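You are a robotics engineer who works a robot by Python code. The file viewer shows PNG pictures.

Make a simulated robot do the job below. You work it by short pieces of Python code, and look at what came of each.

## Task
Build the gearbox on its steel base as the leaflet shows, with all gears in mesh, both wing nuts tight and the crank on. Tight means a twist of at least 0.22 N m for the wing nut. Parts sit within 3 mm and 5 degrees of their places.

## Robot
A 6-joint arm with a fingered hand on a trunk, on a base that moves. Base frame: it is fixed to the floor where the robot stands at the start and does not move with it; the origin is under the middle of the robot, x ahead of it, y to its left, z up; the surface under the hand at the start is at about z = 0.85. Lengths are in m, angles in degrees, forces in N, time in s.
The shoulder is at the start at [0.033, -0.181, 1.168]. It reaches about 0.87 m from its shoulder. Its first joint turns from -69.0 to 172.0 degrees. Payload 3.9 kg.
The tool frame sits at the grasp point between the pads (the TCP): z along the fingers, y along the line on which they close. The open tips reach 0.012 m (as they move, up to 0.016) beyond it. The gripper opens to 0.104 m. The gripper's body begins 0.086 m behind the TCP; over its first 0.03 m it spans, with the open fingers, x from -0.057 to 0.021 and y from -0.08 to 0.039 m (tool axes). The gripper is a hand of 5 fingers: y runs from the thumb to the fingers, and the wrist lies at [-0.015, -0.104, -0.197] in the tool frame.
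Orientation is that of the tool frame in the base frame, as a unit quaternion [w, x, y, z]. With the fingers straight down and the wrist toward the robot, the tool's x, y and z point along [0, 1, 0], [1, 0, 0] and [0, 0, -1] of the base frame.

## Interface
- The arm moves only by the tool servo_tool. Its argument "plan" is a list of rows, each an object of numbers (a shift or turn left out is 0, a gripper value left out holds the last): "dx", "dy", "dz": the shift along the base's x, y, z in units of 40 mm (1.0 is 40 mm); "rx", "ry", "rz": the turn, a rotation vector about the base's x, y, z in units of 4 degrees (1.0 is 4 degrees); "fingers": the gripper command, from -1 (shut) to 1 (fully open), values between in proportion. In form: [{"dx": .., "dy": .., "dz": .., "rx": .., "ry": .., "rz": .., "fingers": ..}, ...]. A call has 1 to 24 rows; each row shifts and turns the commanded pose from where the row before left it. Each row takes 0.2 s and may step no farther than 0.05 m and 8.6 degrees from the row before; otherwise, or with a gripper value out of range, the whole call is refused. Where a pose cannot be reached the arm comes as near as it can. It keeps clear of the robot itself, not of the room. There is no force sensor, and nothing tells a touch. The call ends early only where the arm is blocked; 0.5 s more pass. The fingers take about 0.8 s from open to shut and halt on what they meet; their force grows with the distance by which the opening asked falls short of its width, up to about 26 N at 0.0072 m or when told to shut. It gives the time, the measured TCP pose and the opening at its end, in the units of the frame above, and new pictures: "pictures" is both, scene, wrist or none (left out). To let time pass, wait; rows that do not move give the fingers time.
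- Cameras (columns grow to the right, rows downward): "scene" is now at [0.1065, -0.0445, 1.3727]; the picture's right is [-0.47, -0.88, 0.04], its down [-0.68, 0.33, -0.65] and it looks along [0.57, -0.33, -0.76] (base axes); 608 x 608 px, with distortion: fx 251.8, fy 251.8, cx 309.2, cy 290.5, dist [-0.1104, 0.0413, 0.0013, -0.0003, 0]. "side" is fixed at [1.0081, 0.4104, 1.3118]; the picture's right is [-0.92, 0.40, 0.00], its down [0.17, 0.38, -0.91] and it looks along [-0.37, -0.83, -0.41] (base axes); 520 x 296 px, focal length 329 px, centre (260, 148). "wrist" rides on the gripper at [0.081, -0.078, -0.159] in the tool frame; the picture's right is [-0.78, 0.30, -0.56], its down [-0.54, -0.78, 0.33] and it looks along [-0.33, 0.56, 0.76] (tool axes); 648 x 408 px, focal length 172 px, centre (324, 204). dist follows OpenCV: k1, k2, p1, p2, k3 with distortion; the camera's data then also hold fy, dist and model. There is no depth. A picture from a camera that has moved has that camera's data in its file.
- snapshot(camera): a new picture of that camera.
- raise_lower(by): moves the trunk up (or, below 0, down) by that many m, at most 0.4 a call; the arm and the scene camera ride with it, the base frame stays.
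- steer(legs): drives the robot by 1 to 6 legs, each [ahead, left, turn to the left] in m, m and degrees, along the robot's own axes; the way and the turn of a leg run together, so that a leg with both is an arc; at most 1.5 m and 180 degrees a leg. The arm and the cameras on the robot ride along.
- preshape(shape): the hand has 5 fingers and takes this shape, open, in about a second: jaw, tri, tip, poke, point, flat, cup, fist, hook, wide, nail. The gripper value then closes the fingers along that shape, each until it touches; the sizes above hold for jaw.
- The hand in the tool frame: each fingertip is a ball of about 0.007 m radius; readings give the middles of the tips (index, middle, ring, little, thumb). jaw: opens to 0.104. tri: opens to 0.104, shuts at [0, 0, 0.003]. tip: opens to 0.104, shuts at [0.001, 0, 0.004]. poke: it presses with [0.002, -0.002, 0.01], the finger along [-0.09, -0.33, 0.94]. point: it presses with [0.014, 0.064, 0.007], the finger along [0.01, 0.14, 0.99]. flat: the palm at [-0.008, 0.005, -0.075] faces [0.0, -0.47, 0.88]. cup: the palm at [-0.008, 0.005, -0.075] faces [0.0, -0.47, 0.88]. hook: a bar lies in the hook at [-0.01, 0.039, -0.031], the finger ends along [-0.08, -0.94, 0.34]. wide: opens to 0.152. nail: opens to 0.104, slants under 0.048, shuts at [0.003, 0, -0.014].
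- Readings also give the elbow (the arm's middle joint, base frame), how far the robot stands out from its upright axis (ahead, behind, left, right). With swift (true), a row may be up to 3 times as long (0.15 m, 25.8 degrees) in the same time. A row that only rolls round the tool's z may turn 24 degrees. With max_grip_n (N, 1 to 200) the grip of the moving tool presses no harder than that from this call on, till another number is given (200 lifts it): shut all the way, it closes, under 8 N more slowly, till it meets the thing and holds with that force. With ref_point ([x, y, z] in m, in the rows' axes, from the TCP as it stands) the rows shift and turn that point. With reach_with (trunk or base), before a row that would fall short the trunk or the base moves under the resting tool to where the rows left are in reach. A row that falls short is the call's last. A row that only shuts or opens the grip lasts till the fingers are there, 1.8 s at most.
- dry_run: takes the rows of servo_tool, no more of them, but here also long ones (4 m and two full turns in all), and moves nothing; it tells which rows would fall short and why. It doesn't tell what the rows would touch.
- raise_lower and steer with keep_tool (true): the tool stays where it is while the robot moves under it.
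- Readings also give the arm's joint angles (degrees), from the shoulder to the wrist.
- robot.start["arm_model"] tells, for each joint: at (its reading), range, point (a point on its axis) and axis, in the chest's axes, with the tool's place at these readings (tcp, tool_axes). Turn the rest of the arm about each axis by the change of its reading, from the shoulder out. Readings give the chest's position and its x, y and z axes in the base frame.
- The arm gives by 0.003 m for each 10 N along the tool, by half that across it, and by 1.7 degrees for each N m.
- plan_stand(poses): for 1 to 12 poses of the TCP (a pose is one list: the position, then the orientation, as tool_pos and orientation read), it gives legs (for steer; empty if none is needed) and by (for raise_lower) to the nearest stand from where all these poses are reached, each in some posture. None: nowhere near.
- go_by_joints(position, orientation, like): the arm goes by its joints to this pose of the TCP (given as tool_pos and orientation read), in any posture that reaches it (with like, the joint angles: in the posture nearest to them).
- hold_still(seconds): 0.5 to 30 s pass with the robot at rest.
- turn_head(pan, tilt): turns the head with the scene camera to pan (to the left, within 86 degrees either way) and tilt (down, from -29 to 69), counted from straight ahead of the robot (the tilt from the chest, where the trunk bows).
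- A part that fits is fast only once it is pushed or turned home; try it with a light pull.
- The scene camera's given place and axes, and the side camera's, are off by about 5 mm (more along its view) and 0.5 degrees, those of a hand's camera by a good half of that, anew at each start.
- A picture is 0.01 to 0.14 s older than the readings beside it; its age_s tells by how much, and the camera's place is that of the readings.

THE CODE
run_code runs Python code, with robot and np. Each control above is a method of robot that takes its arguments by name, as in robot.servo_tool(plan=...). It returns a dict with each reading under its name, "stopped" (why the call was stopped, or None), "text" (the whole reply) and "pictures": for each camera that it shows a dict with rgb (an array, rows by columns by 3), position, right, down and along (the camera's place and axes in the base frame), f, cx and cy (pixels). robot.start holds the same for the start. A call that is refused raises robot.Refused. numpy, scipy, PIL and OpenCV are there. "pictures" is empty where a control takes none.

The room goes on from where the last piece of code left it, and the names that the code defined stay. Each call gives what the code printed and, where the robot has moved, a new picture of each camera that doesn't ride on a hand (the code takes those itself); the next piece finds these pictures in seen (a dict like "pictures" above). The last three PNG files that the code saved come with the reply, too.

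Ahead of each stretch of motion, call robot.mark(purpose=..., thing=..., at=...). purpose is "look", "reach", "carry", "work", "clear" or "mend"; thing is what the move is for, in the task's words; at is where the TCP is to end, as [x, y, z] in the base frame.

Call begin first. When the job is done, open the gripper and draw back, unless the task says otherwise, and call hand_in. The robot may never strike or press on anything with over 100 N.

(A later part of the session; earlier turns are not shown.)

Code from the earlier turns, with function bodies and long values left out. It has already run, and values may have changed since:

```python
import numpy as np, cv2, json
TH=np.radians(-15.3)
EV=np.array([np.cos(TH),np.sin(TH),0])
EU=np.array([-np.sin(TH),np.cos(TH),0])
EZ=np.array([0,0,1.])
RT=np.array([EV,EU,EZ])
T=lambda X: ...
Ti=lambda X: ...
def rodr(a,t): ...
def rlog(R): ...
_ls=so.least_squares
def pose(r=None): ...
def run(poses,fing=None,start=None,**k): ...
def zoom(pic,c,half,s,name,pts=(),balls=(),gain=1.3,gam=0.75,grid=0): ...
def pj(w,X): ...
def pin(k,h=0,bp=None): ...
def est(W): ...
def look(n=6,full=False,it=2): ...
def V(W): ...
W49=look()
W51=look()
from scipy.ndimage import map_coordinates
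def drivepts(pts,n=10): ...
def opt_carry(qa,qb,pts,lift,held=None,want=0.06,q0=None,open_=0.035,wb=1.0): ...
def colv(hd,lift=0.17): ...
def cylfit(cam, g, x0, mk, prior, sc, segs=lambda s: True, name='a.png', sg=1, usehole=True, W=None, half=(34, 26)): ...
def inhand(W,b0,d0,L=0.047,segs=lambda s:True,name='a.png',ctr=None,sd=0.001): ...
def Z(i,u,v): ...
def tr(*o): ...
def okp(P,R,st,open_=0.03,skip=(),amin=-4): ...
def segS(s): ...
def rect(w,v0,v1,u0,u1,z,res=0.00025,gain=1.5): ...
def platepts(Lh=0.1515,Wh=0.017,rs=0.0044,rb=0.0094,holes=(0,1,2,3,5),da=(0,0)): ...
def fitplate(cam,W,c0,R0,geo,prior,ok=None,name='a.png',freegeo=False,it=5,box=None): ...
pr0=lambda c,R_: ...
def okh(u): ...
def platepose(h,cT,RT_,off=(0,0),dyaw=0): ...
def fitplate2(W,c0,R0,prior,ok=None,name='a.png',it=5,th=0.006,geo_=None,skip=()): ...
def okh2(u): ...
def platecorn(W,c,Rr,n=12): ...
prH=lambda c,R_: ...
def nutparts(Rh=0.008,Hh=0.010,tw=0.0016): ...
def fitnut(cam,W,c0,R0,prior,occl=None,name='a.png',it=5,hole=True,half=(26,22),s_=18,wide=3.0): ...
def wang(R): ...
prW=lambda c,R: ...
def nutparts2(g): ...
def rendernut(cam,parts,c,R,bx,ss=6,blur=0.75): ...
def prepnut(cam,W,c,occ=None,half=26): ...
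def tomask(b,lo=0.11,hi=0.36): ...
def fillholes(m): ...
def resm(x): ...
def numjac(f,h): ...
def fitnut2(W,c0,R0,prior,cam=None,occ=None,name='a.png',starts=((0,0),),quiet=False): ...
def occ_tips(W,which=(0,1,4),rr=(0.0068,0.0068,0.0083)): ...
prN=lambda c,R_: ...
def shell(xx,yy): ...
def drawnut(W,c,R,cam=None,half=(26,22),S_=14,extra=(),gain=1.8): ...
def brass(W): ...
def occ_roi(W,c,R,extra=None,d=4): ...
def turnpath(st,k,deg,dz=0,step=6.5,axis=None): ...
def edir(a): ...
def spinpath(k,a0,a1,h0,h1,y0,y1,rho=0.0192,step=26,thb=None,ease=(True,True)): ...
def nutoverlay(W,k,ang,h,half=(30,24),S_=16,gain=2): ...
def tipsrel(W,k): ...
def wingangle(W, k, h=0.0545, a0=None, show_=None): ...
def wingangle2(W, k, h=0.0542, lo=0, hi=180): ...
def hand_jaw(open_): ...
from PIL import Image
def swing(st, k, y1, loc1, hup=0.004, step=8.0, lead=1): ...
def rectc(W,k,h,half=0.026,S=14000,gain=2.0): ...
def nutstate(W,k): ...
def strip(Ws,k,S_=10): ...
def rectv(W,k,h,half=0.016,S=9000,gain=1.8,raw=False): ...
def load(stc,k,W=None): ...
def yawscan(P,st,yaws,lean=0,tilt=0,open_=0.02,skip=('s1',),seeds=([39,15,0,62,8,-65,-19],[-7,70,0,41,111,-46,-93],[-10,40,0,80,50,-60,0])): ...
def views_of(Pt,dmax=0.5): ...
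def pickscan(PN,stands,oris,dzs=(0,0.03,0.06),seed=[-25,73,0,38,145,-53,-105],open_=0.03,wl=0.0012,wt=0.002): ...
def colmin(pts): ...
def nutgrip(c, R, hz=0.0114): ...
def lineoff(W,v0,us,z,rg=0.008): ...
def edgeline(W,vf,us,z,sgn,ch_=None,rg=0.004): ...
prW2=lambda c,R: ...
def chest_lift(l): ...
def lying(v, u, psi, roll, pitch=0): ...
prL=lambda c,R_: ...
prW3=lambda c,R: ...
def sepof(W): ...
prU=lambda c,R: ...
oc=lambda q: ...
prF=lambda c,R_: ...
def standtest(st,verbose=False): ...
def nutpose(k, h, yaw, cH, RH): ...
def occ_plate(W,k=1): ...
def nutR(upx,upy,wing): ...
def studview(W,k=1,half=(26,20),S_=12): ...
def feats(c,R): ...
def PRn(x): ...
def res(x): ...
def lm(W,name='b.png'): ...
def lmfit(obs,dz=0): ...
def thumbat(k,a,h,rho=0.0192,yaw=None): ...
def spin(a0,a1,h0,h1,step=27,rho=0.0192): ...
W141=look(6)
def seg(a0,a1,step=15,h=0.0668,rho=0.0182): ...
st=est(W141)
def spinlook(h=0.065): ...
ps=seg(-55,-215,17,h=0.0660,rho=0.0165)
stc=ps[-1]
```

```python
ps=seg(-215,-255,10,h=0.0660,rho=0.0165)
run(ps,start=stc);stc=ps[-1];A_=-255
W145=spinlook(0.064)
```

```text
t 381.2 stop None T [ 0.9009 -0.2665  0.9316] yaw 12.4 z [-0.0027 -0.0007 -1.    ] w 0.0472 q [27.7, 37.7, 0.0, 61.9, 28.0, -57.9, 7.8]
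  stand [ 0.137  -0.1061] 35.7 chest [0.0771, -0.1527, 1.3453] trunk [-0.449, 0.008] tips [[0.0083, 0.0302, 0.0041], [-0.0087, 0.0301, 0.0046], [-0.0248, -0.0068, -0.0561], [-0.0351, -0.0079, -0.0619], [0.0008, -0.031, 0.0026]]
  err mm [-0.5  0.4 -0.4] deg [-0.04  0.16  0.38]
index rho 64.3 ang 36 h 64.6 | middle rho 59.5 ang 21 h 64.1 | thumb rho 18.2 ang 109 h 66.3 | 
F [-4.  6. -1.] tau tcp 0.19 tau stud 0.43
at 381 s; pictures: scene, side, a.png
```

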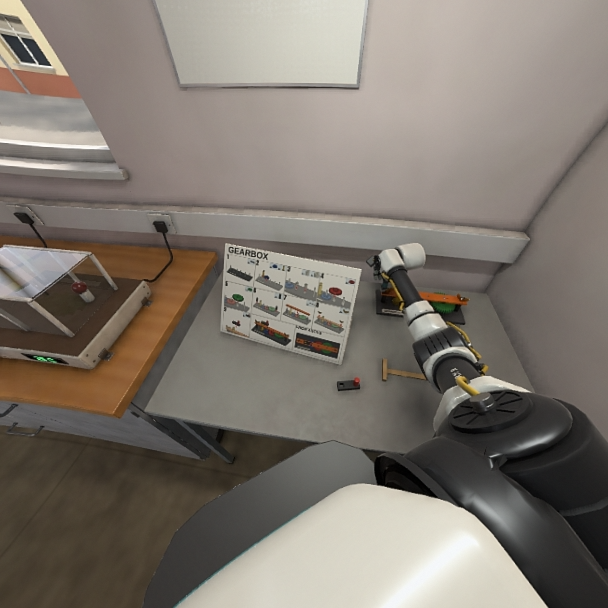

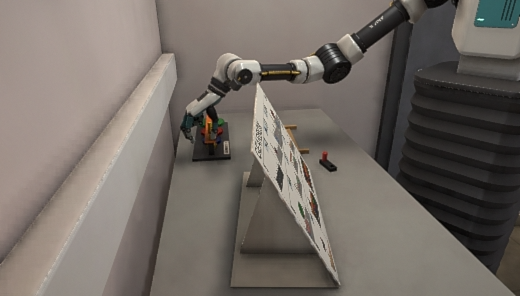

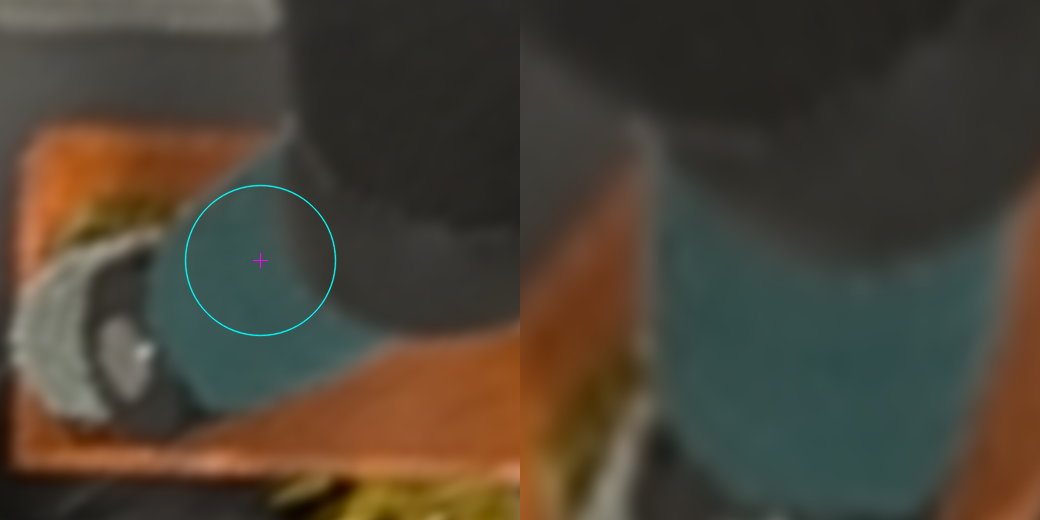

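```python
ps=seg(-255,-385,15,h=0.0658,rho=0.0165)
run(ps,start=stc);stc=ps[-1];A_=-385
W146=spinlook(0.0635)
```

```text
t 383.5 stop None T [ 0.9239 -0.2869  0.9342] yaw 12.1 z [ 0.001   0.0017 -1.    ] w 0.0452 q [33.7, 38.5, 0.0, 52.1, 30.2, -54.9, 1.4]
  stand [ 0.137  -0.1061] 35.7 chest [0.0782, -0.1523, 1.3458] trunk [-0.449, 0.008] tips [[0.0083, 0.0302, 0.0041], [-0.0087, 0.0301, 0.0046], [-0.0248, -0.0068, -0.0561], [-0.0351, -0.0079, -0.0619], [-0.0011, -0.0265, 0.0019]]
  err mm [3.4 3.  2.4] deg [ 0.1  -0.06  0.06]
index rho 75.8 ang 13 h 65.9 | middle rho 77.3 ang 0 h 65.4 | thumb rho 20.8 ang -12 h 68.0 | 
F [12. 21.  4.] tau tcp 0.05 tau stud 0.98
at 384 s; pictures: scene, side, a.png
```

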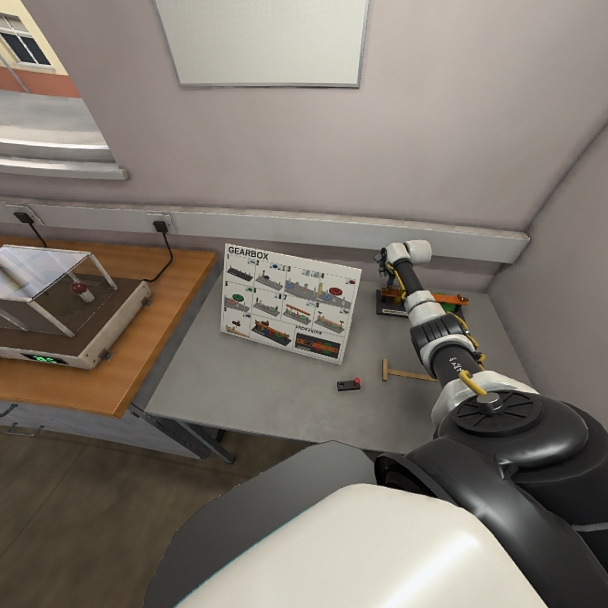

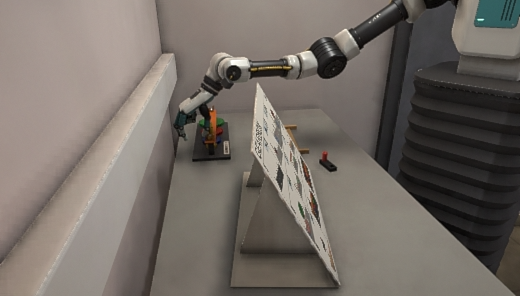

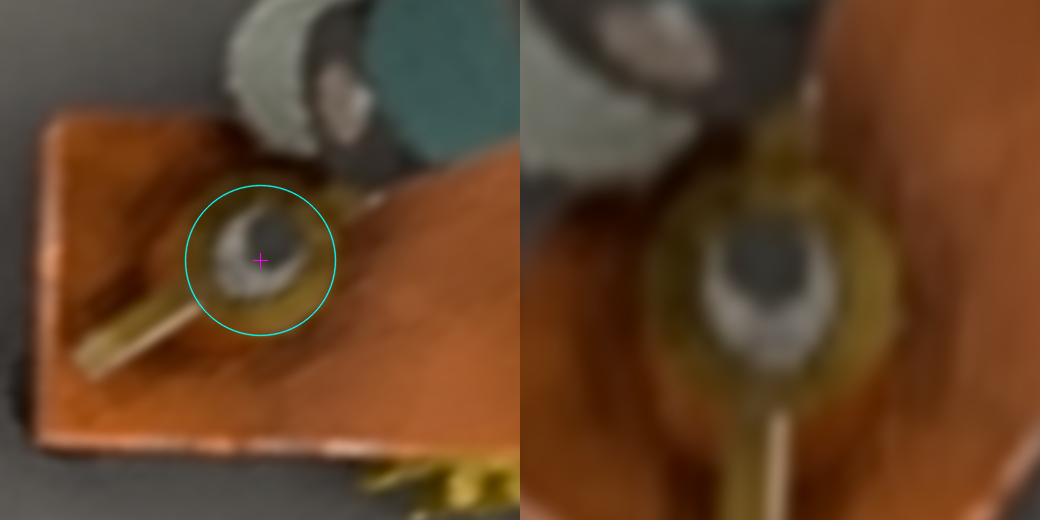

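```python
ps=seg(-385,-425,10,h=0.0662,rho=0.0178)
run(ps,start=stc);stc=ps[-1];A_=-425
W147=spinlook(0.0635)
```

```text
t 384.9 stop None T [ 0.9158 -0.2971  0.9329] yaw 12.2 z [ 0.0017 -0.001  -1.    ] w 0.0468 q [30.5, 40.2, 0.0, 55.5, 32.0, -55.5, 2.5]
  stand [ 0.137  -0.1061] 35.7 chest [0.0774, -0.1523, 1.3463] trunk [-0.449, 0.008] tips [[0.0083, 0.0302, 0.0041], [-0.0087, 0.0301, 0.0046], [-0.0248, -0.0068, -0.0561], [-0.0351, -0.0079, -0.0619], [-0.001, -0.0305, 0.003]]
  err mm [2.7 2.  0.7] deg [-0.06 -0.1   0.22]
index rho 67.9 ang 6 h 66.3 | middle rho 71.7 ang -8 h 65.8 | thumb rho 18.2 ang -56 h 67.3 | 
F [20. 15.  4.] tau tcp 0.13 tau stud 0.89
at 385 s; pictures: scene, side, a.png
```

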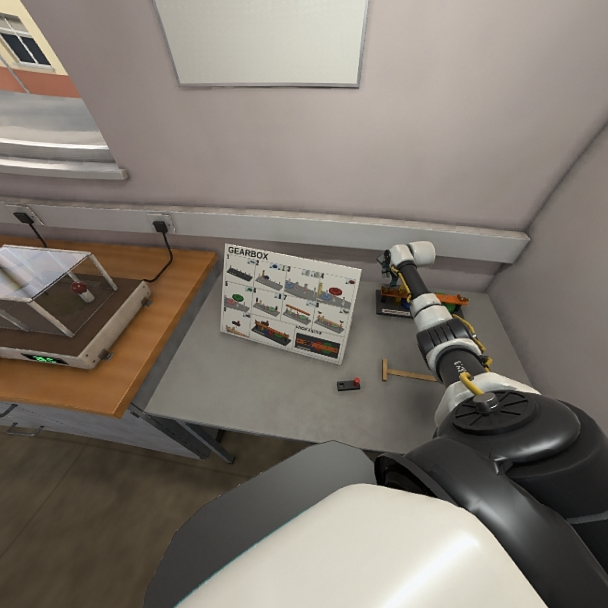

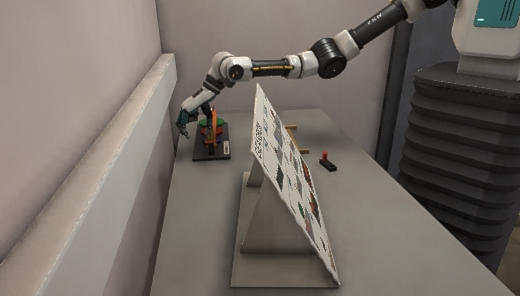

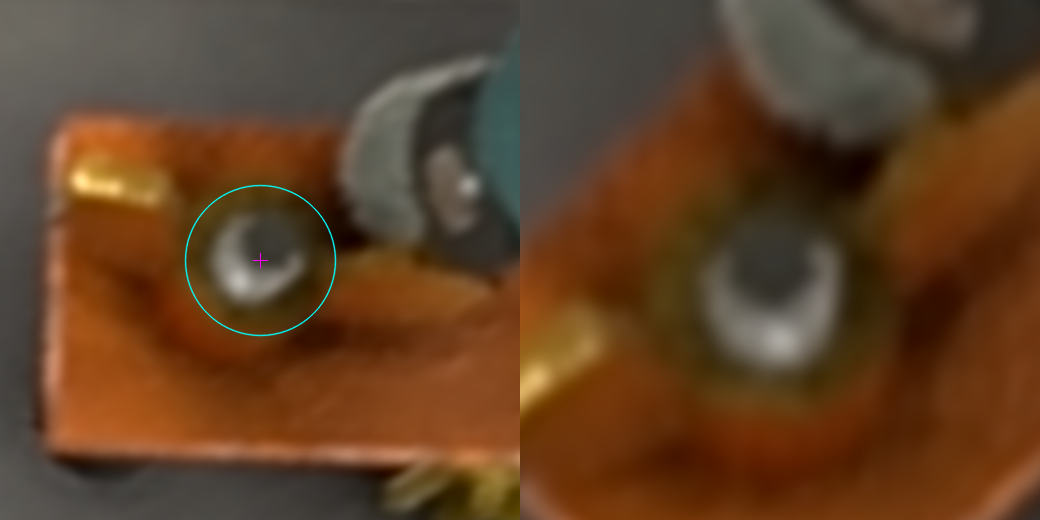

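```python
ps=seg(-425,-462,10,h=0.0660,rho=0.0172)
run(ps,start=stc);stc=ps[-1];A_=-462
W148=spinlook(0.0635)
```

```text
t 386.0 stop None T [ 0.9032 -0.2987  0.9317] yaw 12.3 z [-0.0027 -0.0007 -1.    ] w 0.0476 q [26.1, 41.3, 0.0, 60.8, 32.9, -56.4, 5.6]
  stand [ 0.137  -0.1061] 35.7 chest [0.077, -0.1526, 1.3463] trunk [-0.449, 0.008] tips [[0.0083, 0.0302, 0.0041], [-0.0087, 0.0301, 0.0046], [-0.0248, -0.0068, -0.0561], [-0.0351, -0.0079, -0.0619], [-0.0008, -0.0326, 0.002]]
  err mm [ 1.2  1.1 -0.3] deg [-0.04  0.16  0.3 ]
index rho 54.6 ang 5 h 64.3 | middle rho 59.0 ang -11 h 63.8 | thumb rho 18.0 ang -106 h 66.6 | 
F [ 6.  7. -2.] tau tcp 0.17 tau stud 0.41
at 386 s; pictures: scene, side, a.png
```

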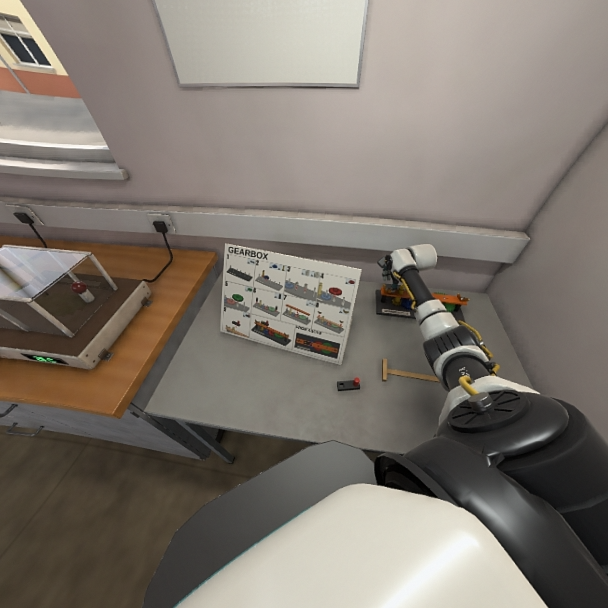

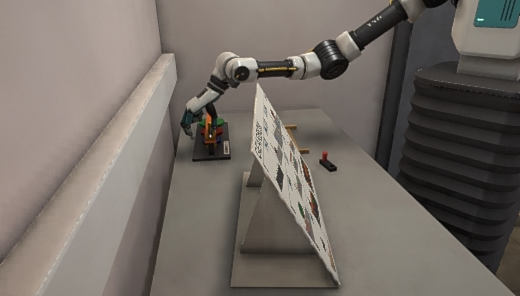

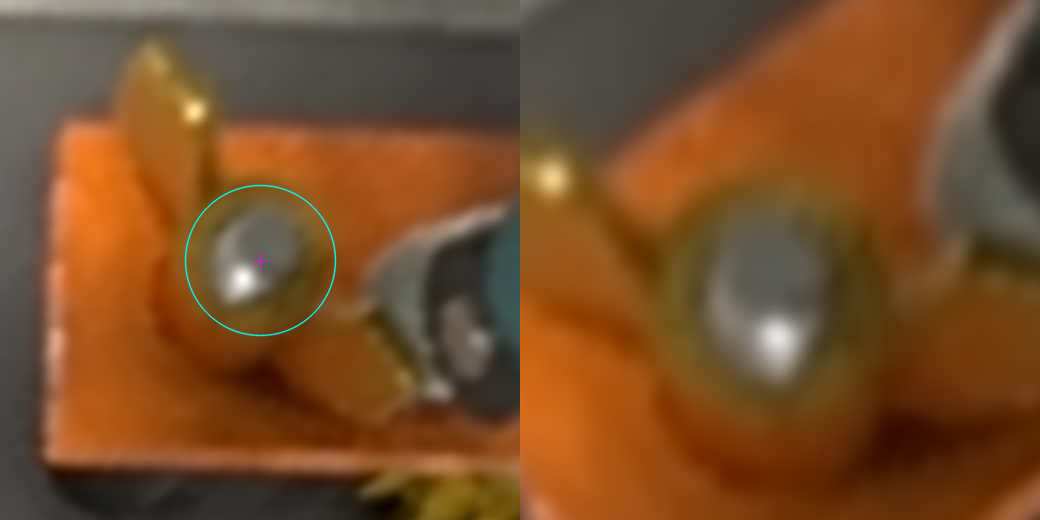

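```python
ps=seg(-462,-532,12,h=0.0658,rho=0.0165)
run(ps,start=stc);stc=ps[-1];A_=-532
W149=spinlook(0.0635)
```

```text
t 387.6 stop None T [ 0.8885 -0.285   0.9308] yaw 12.3 z [-0.0027 -0.0007 -1.    ] w 0.0471 q [22.2, 41.0, 0.0, 67.0, 31.3, -57.9, 10.0]
  stand [ 0.137  -0.1061] 35.7 chest [0.0786, -0.1524, 1.3471] trunk [-0.449, 0.008] tips [[0.0083, 0.0302, 0.0041], [-0.0087, 0.0301, 0.0046], [-0.0248, -0.0068, -0.0561], [-0.0351, -0.0079, -0.0619], [-0.0008, -0.0326, 0.002]]
  err mm [-0.8  0.1 -1. ] deg [-0.04  0.16  0.3 ]
index rho 44.2 ang 25 h 63.9 | middle rho 43.8 ang 2 h 63.4 | thumb rho 19.6 ang -168 h 66.2 | 
F [-3. -1. -2.] tau tcp 0.20 tau stud 0.20
at 388 s; pictures: scene, side, a.png
```

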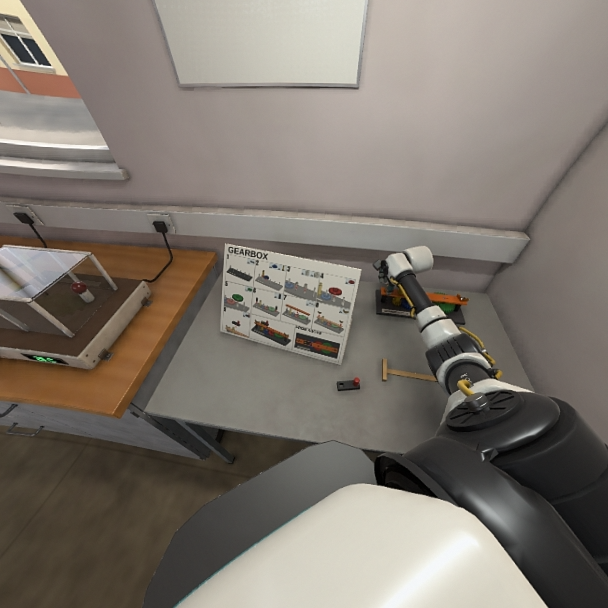

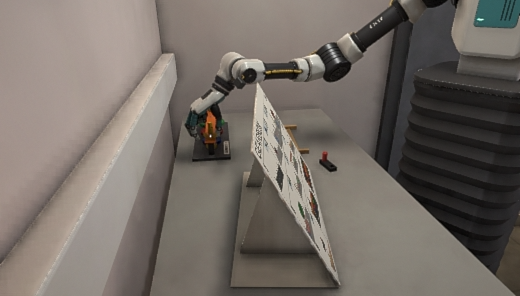

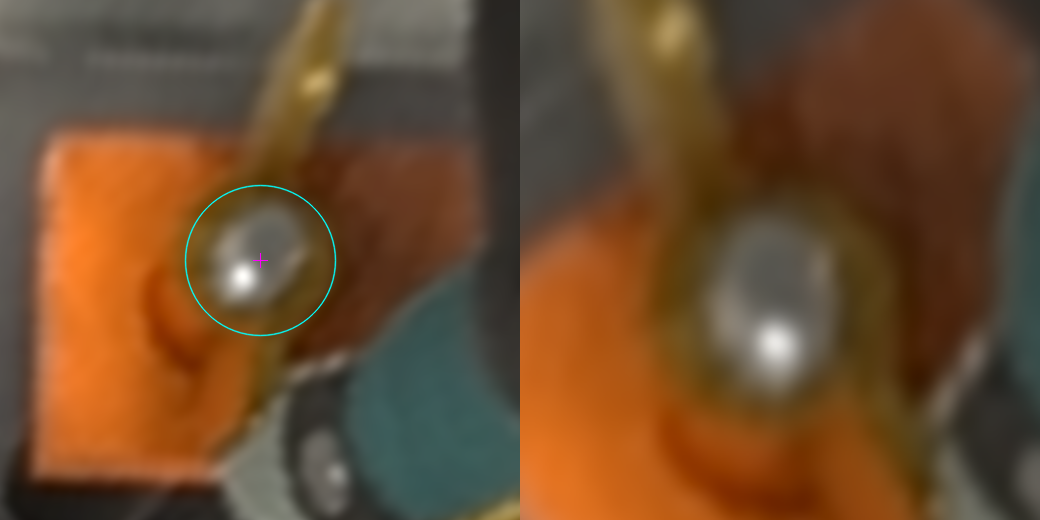

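```python
ps=seg(-532,-584,11,h=0.0660,rho=0.0160)
run(ps,start=stc);stc=ps[-1];A_=-584
W150=spinlook(0.0635)
```

```text
t 389.1 stop None T [ 0.8916 -0.2731  0.9318] yaw 12.4 z [-0.0048 -0.0041 -1.    ] w 0.0487 q [24.5, 39.1, 0.0, 65.4, 29.2, -58.5, 9.3]
  stand [ 0.1369 -0.1061] 35.7 chest [0.0762, -0.1532, 1.345] trunk [-0.449, 0.008] tips [[0.0083, 0.0302, 0.0041], [-0.0087, 0.0301, 0.0046], [-0.0248, -0.0068, -0.0561], [-0.0351, -0.0079, -0.0619], [-0.0011, -0.034, 0.0035]]
  err mm [-2.6 -1.4 -0.2] deg [-0.23  0.28  0.38]
index rho 52.9 ang 34 h 63.6 | middle rho 49.0 ang 16 h 63.1 | thumb rho 18.4 ang 158 h 64.6 | 
F [-13. -14.  -4.] tau tcp 0.24 tau stud 0.21
at 389 s; pictures: scene, side, a.png
```

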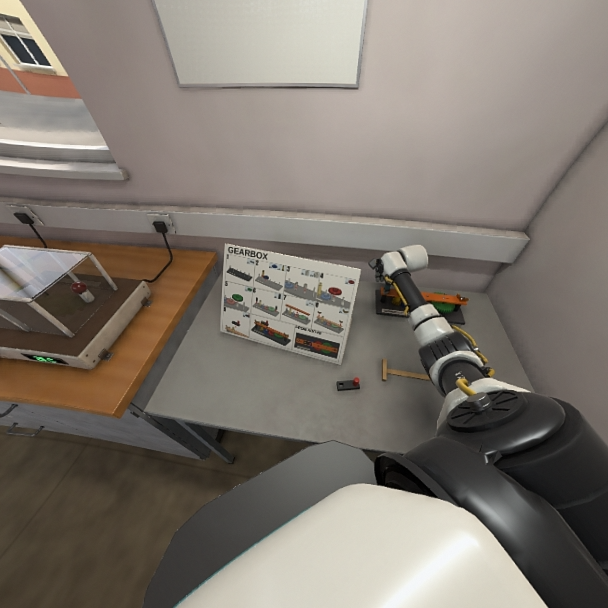

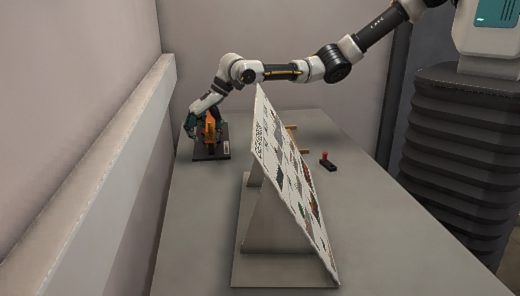

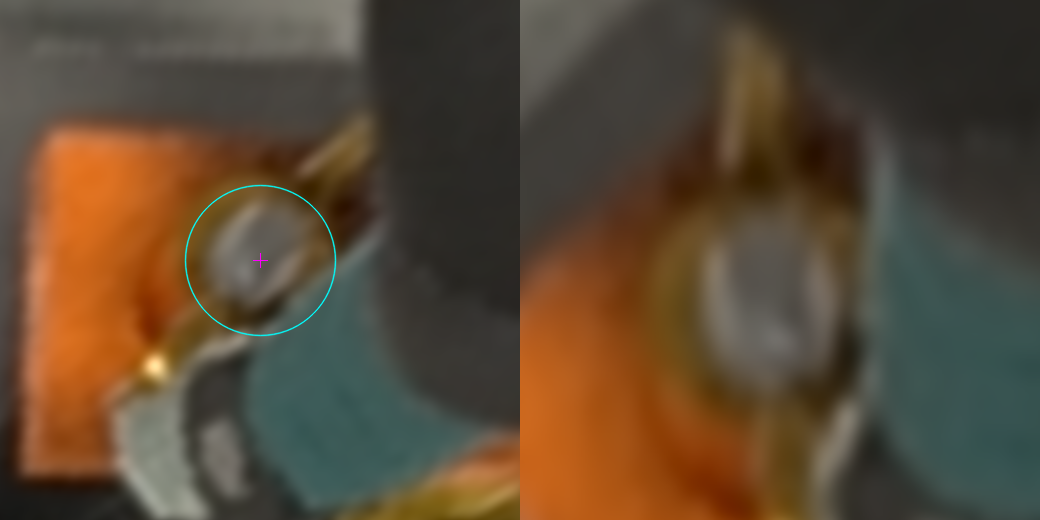

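```python
ps=seg(-584,-600,5.5,h=0.0662,rho=0.0158)
run(ps,start=stc);stc=ps[-1];A_=-600
W151=spinlook(0.0635);pl,Rl=pose()
Image.fromarray(np.hstack([rectc(W,1,0.0715,S=10000) for W in (W150,W151)])).save('b.png')
```

```text
t 390.3 stop None T [ 0.8945 -0.2708  0.9312] yaw 12.5 z [-0.0058 -0.0058 -1.    ] w 0.0483 q [25.7, 38.6, 0.0, 64.1, 28.8, -58.5, 8.6]
  stand [ 0.1369 -0.1061] 35.7 chest [0.0765, -0.154, 1.345] trunk [-0.449, 0.008] tips [[0.0083, 0.0302, 0.0041], [-0.0087, 0.0301, 0.0046], [-0.0248, -0.0068, -0.0561], [-0.0351, -0.0079, -0.0619], [-0.0004, -0.0336, 0.0032]]
  err mm [-3.3 -1.6 -1. ] deg [-0.33  0.34  0.55]
index rho 55.9 ang 35 h 64.0 | middle rho 51.8 ang 17 h 63.6 | thumb rho 17.4 ang 147 h 65.3 | 
F [-22. -18.  -3.] tau tcp 0.29 tau stud 0.35
at 390 s; pictures: scene, side, a.png, b.png
```

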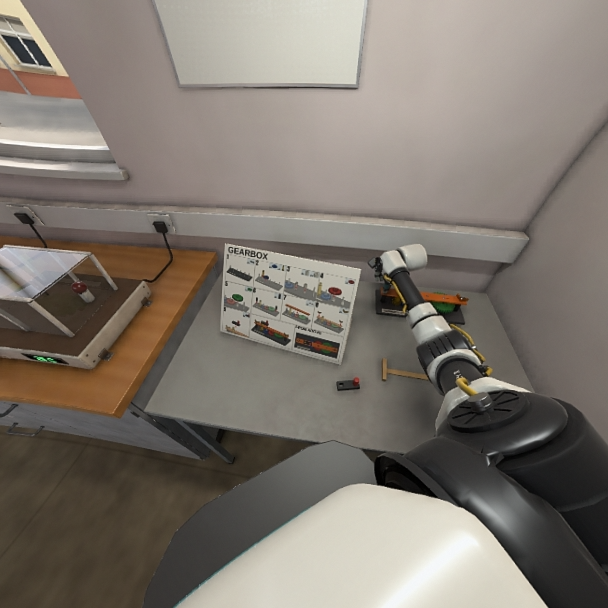

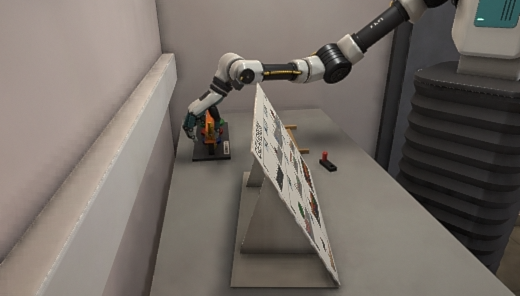

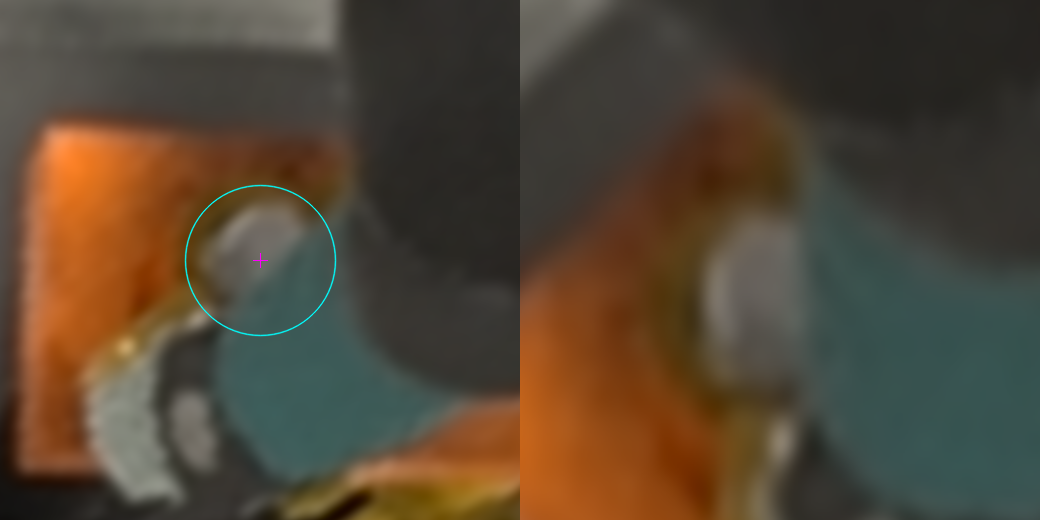

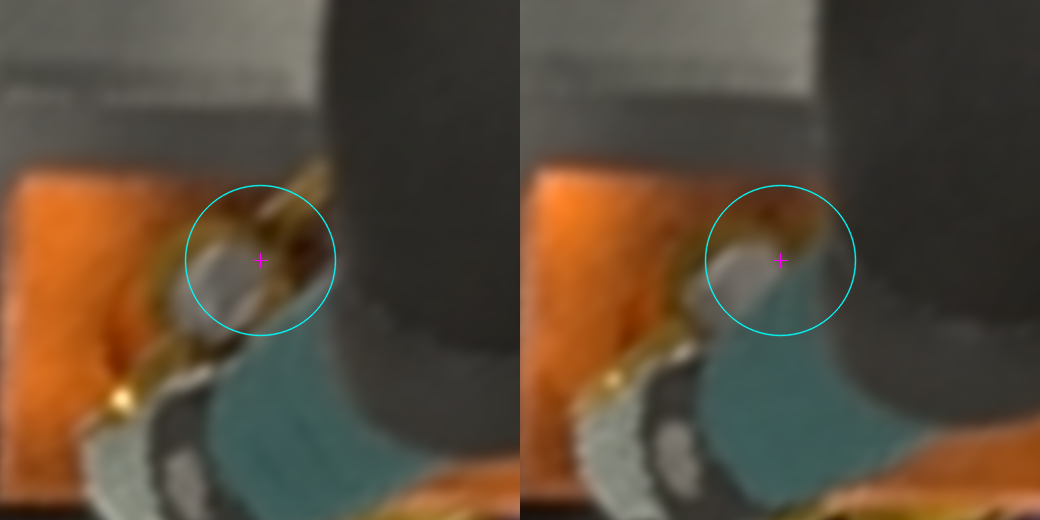

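```python
ps=seg(-600,-610,5,h=0.0664,rho=0.0156)
run(ps,start=stc);stc=ps[-1];A_=-610
W152=spinlook(0.0635);pl,Rl=pose()
p,R=est(W152);print('corr',((T(p)-T(W152['tp']))*1000).round(1),np.degrees(RT@rlog(R@W152['tR'].T)).round(2))
Image.fromarray(np.hstack([rectc(W,1,0.0715,S=10000) for W in (W151,W152)])).save('b.png')
```

```text
t 391.2 stop None T [ 0.8965 -0.271   0.9314] yaw 12.5 z [-0.0103 -0.0055 -0.9999] w 0.0481 q [26.7, 38.3, 0.0, 62.7, 28.6, -58.4, 7.8]
  stand [ 0.1369 -0.1061] 35.7 chest [0.075, -0.1532, 1.3461] trunk [-0.449, 0.008] tips [[0.0083, 0.0302, 0.0041], [-0.0087, 0.0301, 0.0046], [-0.0248, -0.0068, -0.0561], [-0.0351, -0.0079, -0.0619], [-0.0001, -0.033, 0.0023]]
  err mm [-3.8 -2.8 -1. ] deg [-0.31  0.59  0.55]
index rho 57.6 ang 34 h 63.5 | middle rho 53.6 ang 17 h 63.1 | thumb rho 16.0 ang 139 h 66.0 | 
F [-26. -22.  -5.] tau tcp 0.28 tau stud 0.31
corr [-0.2 -0.4 -0.4] [ 0.02 -0.09 -0.07]
at 391 s; pictures: scene, side, a.png, b.png
```

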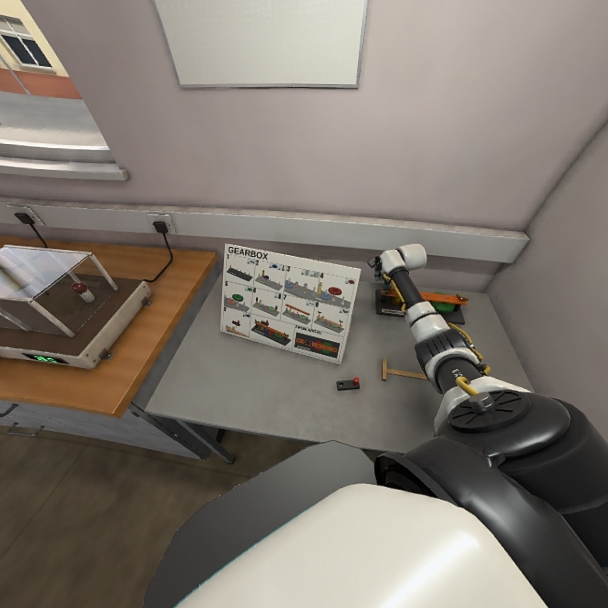

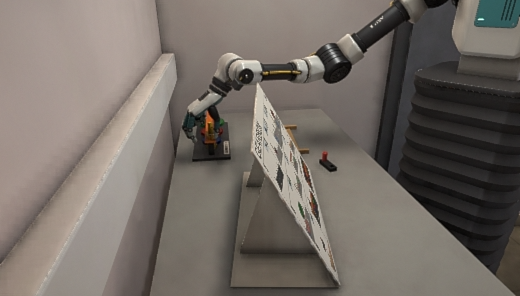

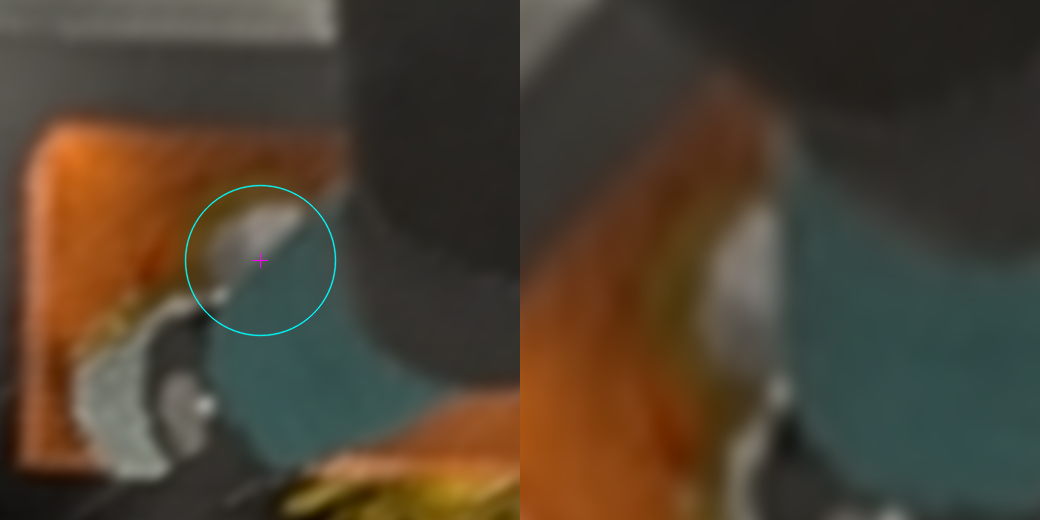

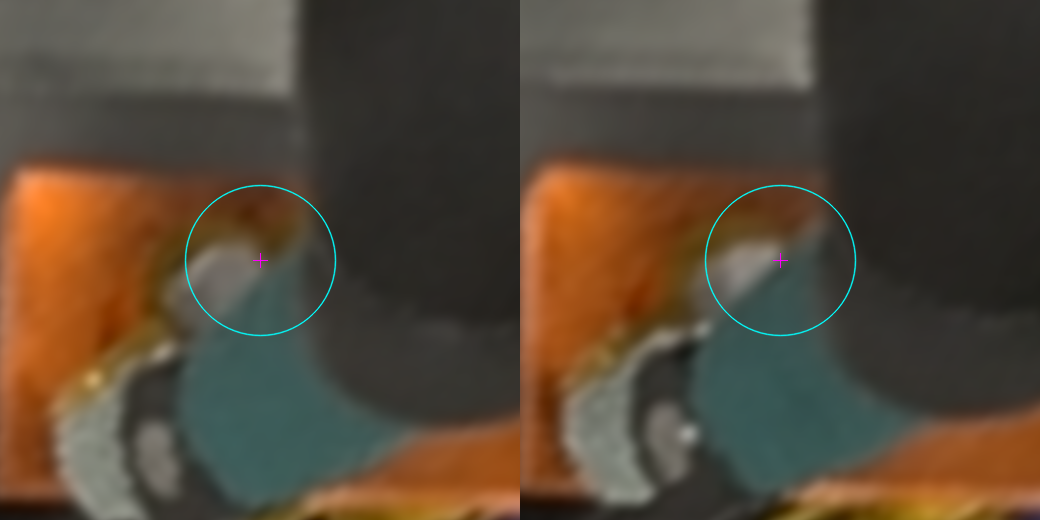

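```python
cv_=views_of(pin(2,0.09),0.33);cv_=[c for c in cv_ if int(c[2][1:])>=107];print(cv_)
def rectp(W,c,half=0.016,S=9000,gain=1.6):
    w=V(W);n=int(2*half*S);g=(np.arange(n)+.5)/S-half;A,B=np.meshgrid(g,g)
    P=c+(-B.reshape(-1,1))*EV+(-A.reshape(-1,1))*EU;u=pj(w,P);F=W['f32'].astype(np.float32)
    im=np.stack([map_coordinates(F[...,c_],u[:,::-1].T,order=3) for c_ in range(3)],-1).reshape(n,n,3)
    return np.clip(255*(np.clip(im,0,None)*gain/255)**0.9,0,255).astype(np.uint8).copy()
tl=[]
for n in ['W107','W108','W111','W129','W130','W131','W134','W137','W139','W141b','W142','W143','W146','W147','W148','W149']:
    im=rectp(globals()[n],pin(2,0.090),S=10000);cv2.putText(im,n,(3,16),0,0.55,(255,255,255),2);cv2.drawMarker(im,(160,160),(255,0,255),0,8,1);tl.append(im)
Image.fromarray(np.vstack([np.hstack(tl[i:i+4]) for i in range(0,16,4)])).save('a.png')
```

```text
[(0.16, 0.18, 'W136', [329.0, 292.0]), (0.161, 0.189, 'W146', [349.0, 307.0]), (0.163, 0.185, 'W147', [344.0, 295.0]), (0.164, 0.186, 'W143', [342.0, 296.0]), (0.164, 0.197, 'W142', [356.0, 315.0]), (0.165, 0.185, 'W135', [323.0, 291.0]), (0.166, 0.184, 'W132', [322.0, 288.0]), (0.168, 0.188, 'W131', [321.0, 290.0]), (0.168, 0.188, 'W134', [321.0, 290.0]), (0.169, 0.204, 'W139', [363.0, 314.0]), (0.17, 0.187, 'W148', [348.0, 281.0]), (0.171, 0.191, 'W133', [321.0, 290.0]), (0.176, 0.191, 'W141', [351.0, 272.0]), (0.178, 0.208, 'W145', [370.0, 298.0]), (0.179, 0.206, 'W152', [368.0, 291.0]), (0.18, 0.206, 'W151', [368.0, 289.0]), (0.181, 0.2, 'W149', [362.0, 276.0]), (0.181, 0.206, 'W150', [368.0, 286.0]), (0.183, 0.207, 'W144', [368.0, 286.0]), (0.183, 0.209, 'W140', [369.0, 287.0]), (0.187, 0.209, 'W130', [307.0, 287.0]), (0.196, 0.212, 'W137', [362.0, 264.0]), (0.197, 0.213, 'W138', [361.0, 263.0]),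 (0.308, 0.318, 'W129', [338.0, 163.0])]
at 391 s; pictures: a.png
```

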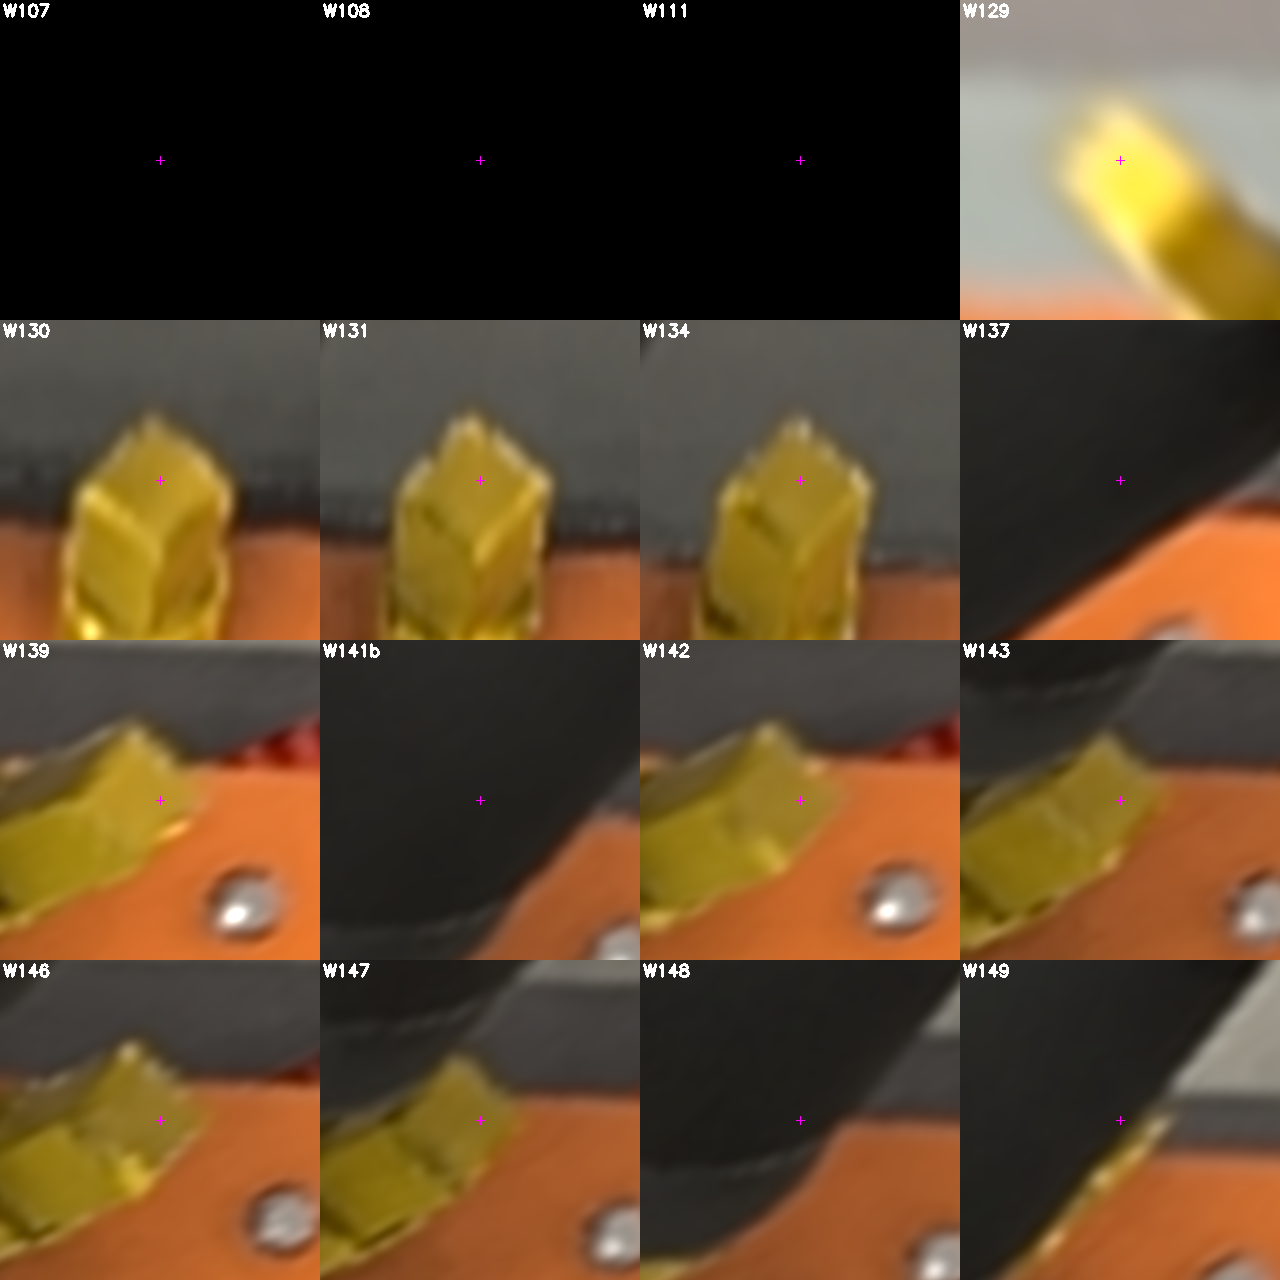

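```python
from scipy.ndimage import spline_filter
def edgefit(views,segs,x0,sc,prior,it=5,rg0=2.5,rg1=1.2,sig=0.25,minstep=6,draw=None,occ=None,quiet=False):
    # views: list of (W,cam); segs(x,cam)-> (n,2,3) visible segments
    x=np.array(x0,float);sc=np.array(sc,float);Fs=[[spline_filter(W['f32'][...,c].astype(float)) for c in range(3)] for W,_ in views]
    for i in range(it):
        rg=rg0 if i<2 else rg1;ss=np.arange(-rg-0.5,rg+0.51,0.1);M=[]
        for (W,cam),F in zip(views,Fs):
            S,vis=segs(x,cam);m=[]
            for j in np.where(vis)[0]:
                u=pj(cam,S[j]);d=u[1]-u[0];L=np.linalg.norm(d)
                if L<0.6:continue
                n=np.array([d[1],-d[0]])/L;k=max(1,int(L/1.2));ts=(np.arange(k)+0.5)/k
                if L>6:ts=ts[(ts*L>1.0)&((1-ts)*L>1.0)]
                for t in ts:
                    q=pj(cam,S[j,0]+(S[j,1]-S[j,0])*t)[0]
                    if occ is not None and occ(W,cam,q,S[j,0]+(S[j,1]-S[j,0])*t,x):continue
                    pts=(q+ss[:,None]*n)[:,::-1].T;pr=np.array([map_coordinates(F[c],pts,order=3,prefilter=False) for c in range(3)])
                    g=np.linalg.norm(np.gradient(pr,axis=1),axis=0)*10;gw=g*np.exp(-0.5*(ss/(rg*1.2))**2);kk=gw[5:-5].argmax()+5
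                    while 0<kk<len(ss)-1 and g[kk+1]>g[kk]:kk+=1
                    while 0<kk<len(ss)-1 and g[kk-1]>g[kk]:kk-=1
                    if g[kk]>minstep and 3<kk<len(ss)-4:m.append(np.r_[j,t,q+ss[kk]*n,n])
            M.append(np.array(m).reshape(-1,6))
        def res(y):
            xx=x+y*sc;r=[]
            for (W,cam),m in zip(views,M):
                if not len(m):continue
                S,_=segs(xx,cam);j=m[:,0].astype(int);X=S[j,0]+(S[j,1]-S[j,0])*m[:,1:2];cnt=np.bincount(j)[j]
                e=((pj(cam,X)-m[:,2:4])*m[:,4:6]).sum(1);e=np.sign(e)*np.sqrt(np.log1p((e/0.4)**2))*0.4
                r.append(e/sig*np.sqrt(np.minimum(4/cnt,0.6)))
            return np.concatenate(r+[prior(xx)])
        s=_ls(res,np.zeros(len(x)),jac=lambda y:np.array([(res(y+0.02*e)-res(y-0.02*e))/0.04 for e in np.eye(len(x))]).T,max_nfev=10);x=x+s.x*sc
    sd=np.sqrt(np.diag(np.linalg.inv(s.jac.T@s.jac)))*sc
    if draw:
        tl=[];half,S_=draw
        for (W,cam),m in zip(views,M):
            S,vis=segs(x,cam);cc=pj(cam,S.reshape(-1,3)).mean(0);z=zoom(W,cc,half,S_,None,gain=1.6,gam=0.8);o=(int(cc[0]-half[0]),int(cc[1]-half[1]));f=lambda uv:(int(((uv[0]+.5-o[0])*S_-.5)*16),int(((uv[1]+.5-o[1])*S_-.5)*16))
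            for j in np.where(vis)[0]:
                u=pj(cam,S[j]);cv2.line(z,f(u[0]),f(u[1]),(255,0,255),1,cv2.LINE_AA,4)
            for r_ in m:cv2.circle(z,f(r_[2:4]),20,(0,255,255),-1,cv2.LINE_AA,4)
            tl.append(z)
        nc=min(len(tl),4 if half[0]*S_<220 else 2)
        while len(tl)%nc:tl.append(np.zeros_like(tl[0]))
        Image.fromarray(np.vstack([np.hstack(tl[i:i+nc]) for i in range(0,len(tl),nc)])).save('a.png')
    if not quiet:print('cost %.0f'%s.cost,'n',[len(m) for m in M])
    return x,sd
def boxsegs(c,R,x0,x1,y,z0,z1,cam,inner=False):
    # edges of a box (or of a hole) with visibility
    C=np.array([[x0,-y],[x1,-y],[x1,y],[x0,y]]);N=np.array([[0,-1,0],[1,0,0],[0,1,0],[-1,0,0]])*(-1 if inner else 1)
    P=lambda i,z:c+R@np.r_[C[i%4],z];cp=cam['position'];fv=[(cp-P(i,z1))@(R@N[i])>0 for i in range(4)];S=[];v=[]
    for i in range(4):
        S+=[[P(i,z1),P(i+1,z1)],[P(i,z0),P(i+1,z0)],[P(i,z0),P(i,z1)]];v+=[True,fv[i],(fv[i] and fv[i-1]) if inner else (fv[i] or fv[i-1])]
    return S,v
def knobsegs(c,R,xk,r,z0,z1,cam,ch=0.0015):
    t=np.linspace(0,2*np.pi,25);ring=lambda r,z:c+(np.c_[xk+r*np.cos(t),r*np.sin(t),0*t+z])@R.T
    d=R.T@(cam['position']-c)-[xk,0,0];a=np.arctan2(d[1],d[0]);tm=(t[1:]+t[:-1])/2;near=np.cos(tm-a)>0.15;far=np.cos(tm-a)<-0.15
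    A=ring(r,z0);B=ring(r,z1-ch);S=[[A[i],A[i+1]] for i in range(24)]+[[B[i],B[i+1]] for i in range(24)];v=list(near)+list(far)
    for s_ in (1,-1):
        e=np.array([xk+r*np.cos(a+s_*np.pi/2),r*np.sin(a+s_*np.pi/2)]);S.append([c+R@np.r_[e,z0],c+R@np.r_[e,z1-ch]]);v.append(True)
    return S,v
def cranksegs(c,R,g,cam):
    L1,L2,hw,t,hs,xk,rk,hk=g
    S1,v1=boxsegs(c,R,-L1,L2,hw,0,t,cam);S2,v2=boxsegs(c,R,-hs,hs,hs,0,t,cam,True);S3,v3=knobsegs(c,R,xk,rk,t,hk,cam)
    return np.array(S1+S2+S3),np.array(v1+v2+v3)
def knobocc(c,R,g,cam,q,X):
    L1,L2,hw,t,hs,xk,rk,hk=g;Xl=R.T@(X-c);cl=R.T@(cam['position']-c)
    if Xl[2]>t+0.0005 or abs(np.hypot(Xl[0]-xk,Xl[1])-rk)<0.0003:return False
    for z in np.linspace(t,hk,12):
        Y=Xl+(cl-Xl)*(z-Xl[2])/(cl[2]-Xl[2])
        if np.hypot(Y[0]-xk,Y[1])<rk+0.0012:return True
    if abs(Xl[0])<hs+1e-4 and abs(Xl[1])<hs+1e-4 and Xl[2]<t-1e-4:
        Y=Xl+(cl-Xl)*(t-Xl[2])/(cl[2]-Xl[2])
        if max(abs(Y[0]),abs(Y[1]))>hs-0.0005:return True
    return False
PRc=lambda x:(Ti([x[0],x[1],x[2]]),rodr(EZ,TH+x[3]))
x0=[0.5295,-0.1515,0.850,np.radians(-78),0.012,0.052,0.012,0.010,0.006,0.039,0.008,0.036]
vs=[(W,V(W)) for W in (W49,W51)]
xc,sd=edgefit(vs,lambda x,cam:cranksegs(*PRc(x),x[4:],cam),x0,[3e-4]*3+[0.01]+[3e-4]*8,lambda x:np.r_[(x[2]-0.85)/0.0005,(x[4:]-x0[4:])/0.005],it=7,rg0=4,draw=((62,70),6),occ=lambda W,cam,q,X,x:knobocc(*PRc(x),x[4:],cam,q,X))
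print((xc*1000).round(1),np.degrees(xc[3]),(sd*1000).round(2))
```

```text
cost 135 n [528, 524]
[  531.1  -152.5   853.1 -1356.6    11.4    51.     11.5    13.4     5.9    40.2     7.9    38.2] -77.72894442888783 [0.07 0.08 0.29 1.06 0.08 0.09 0.03 0.2  0.03 0.08 0.03 0.3 ]
at 391 s; pictures: a.png
```

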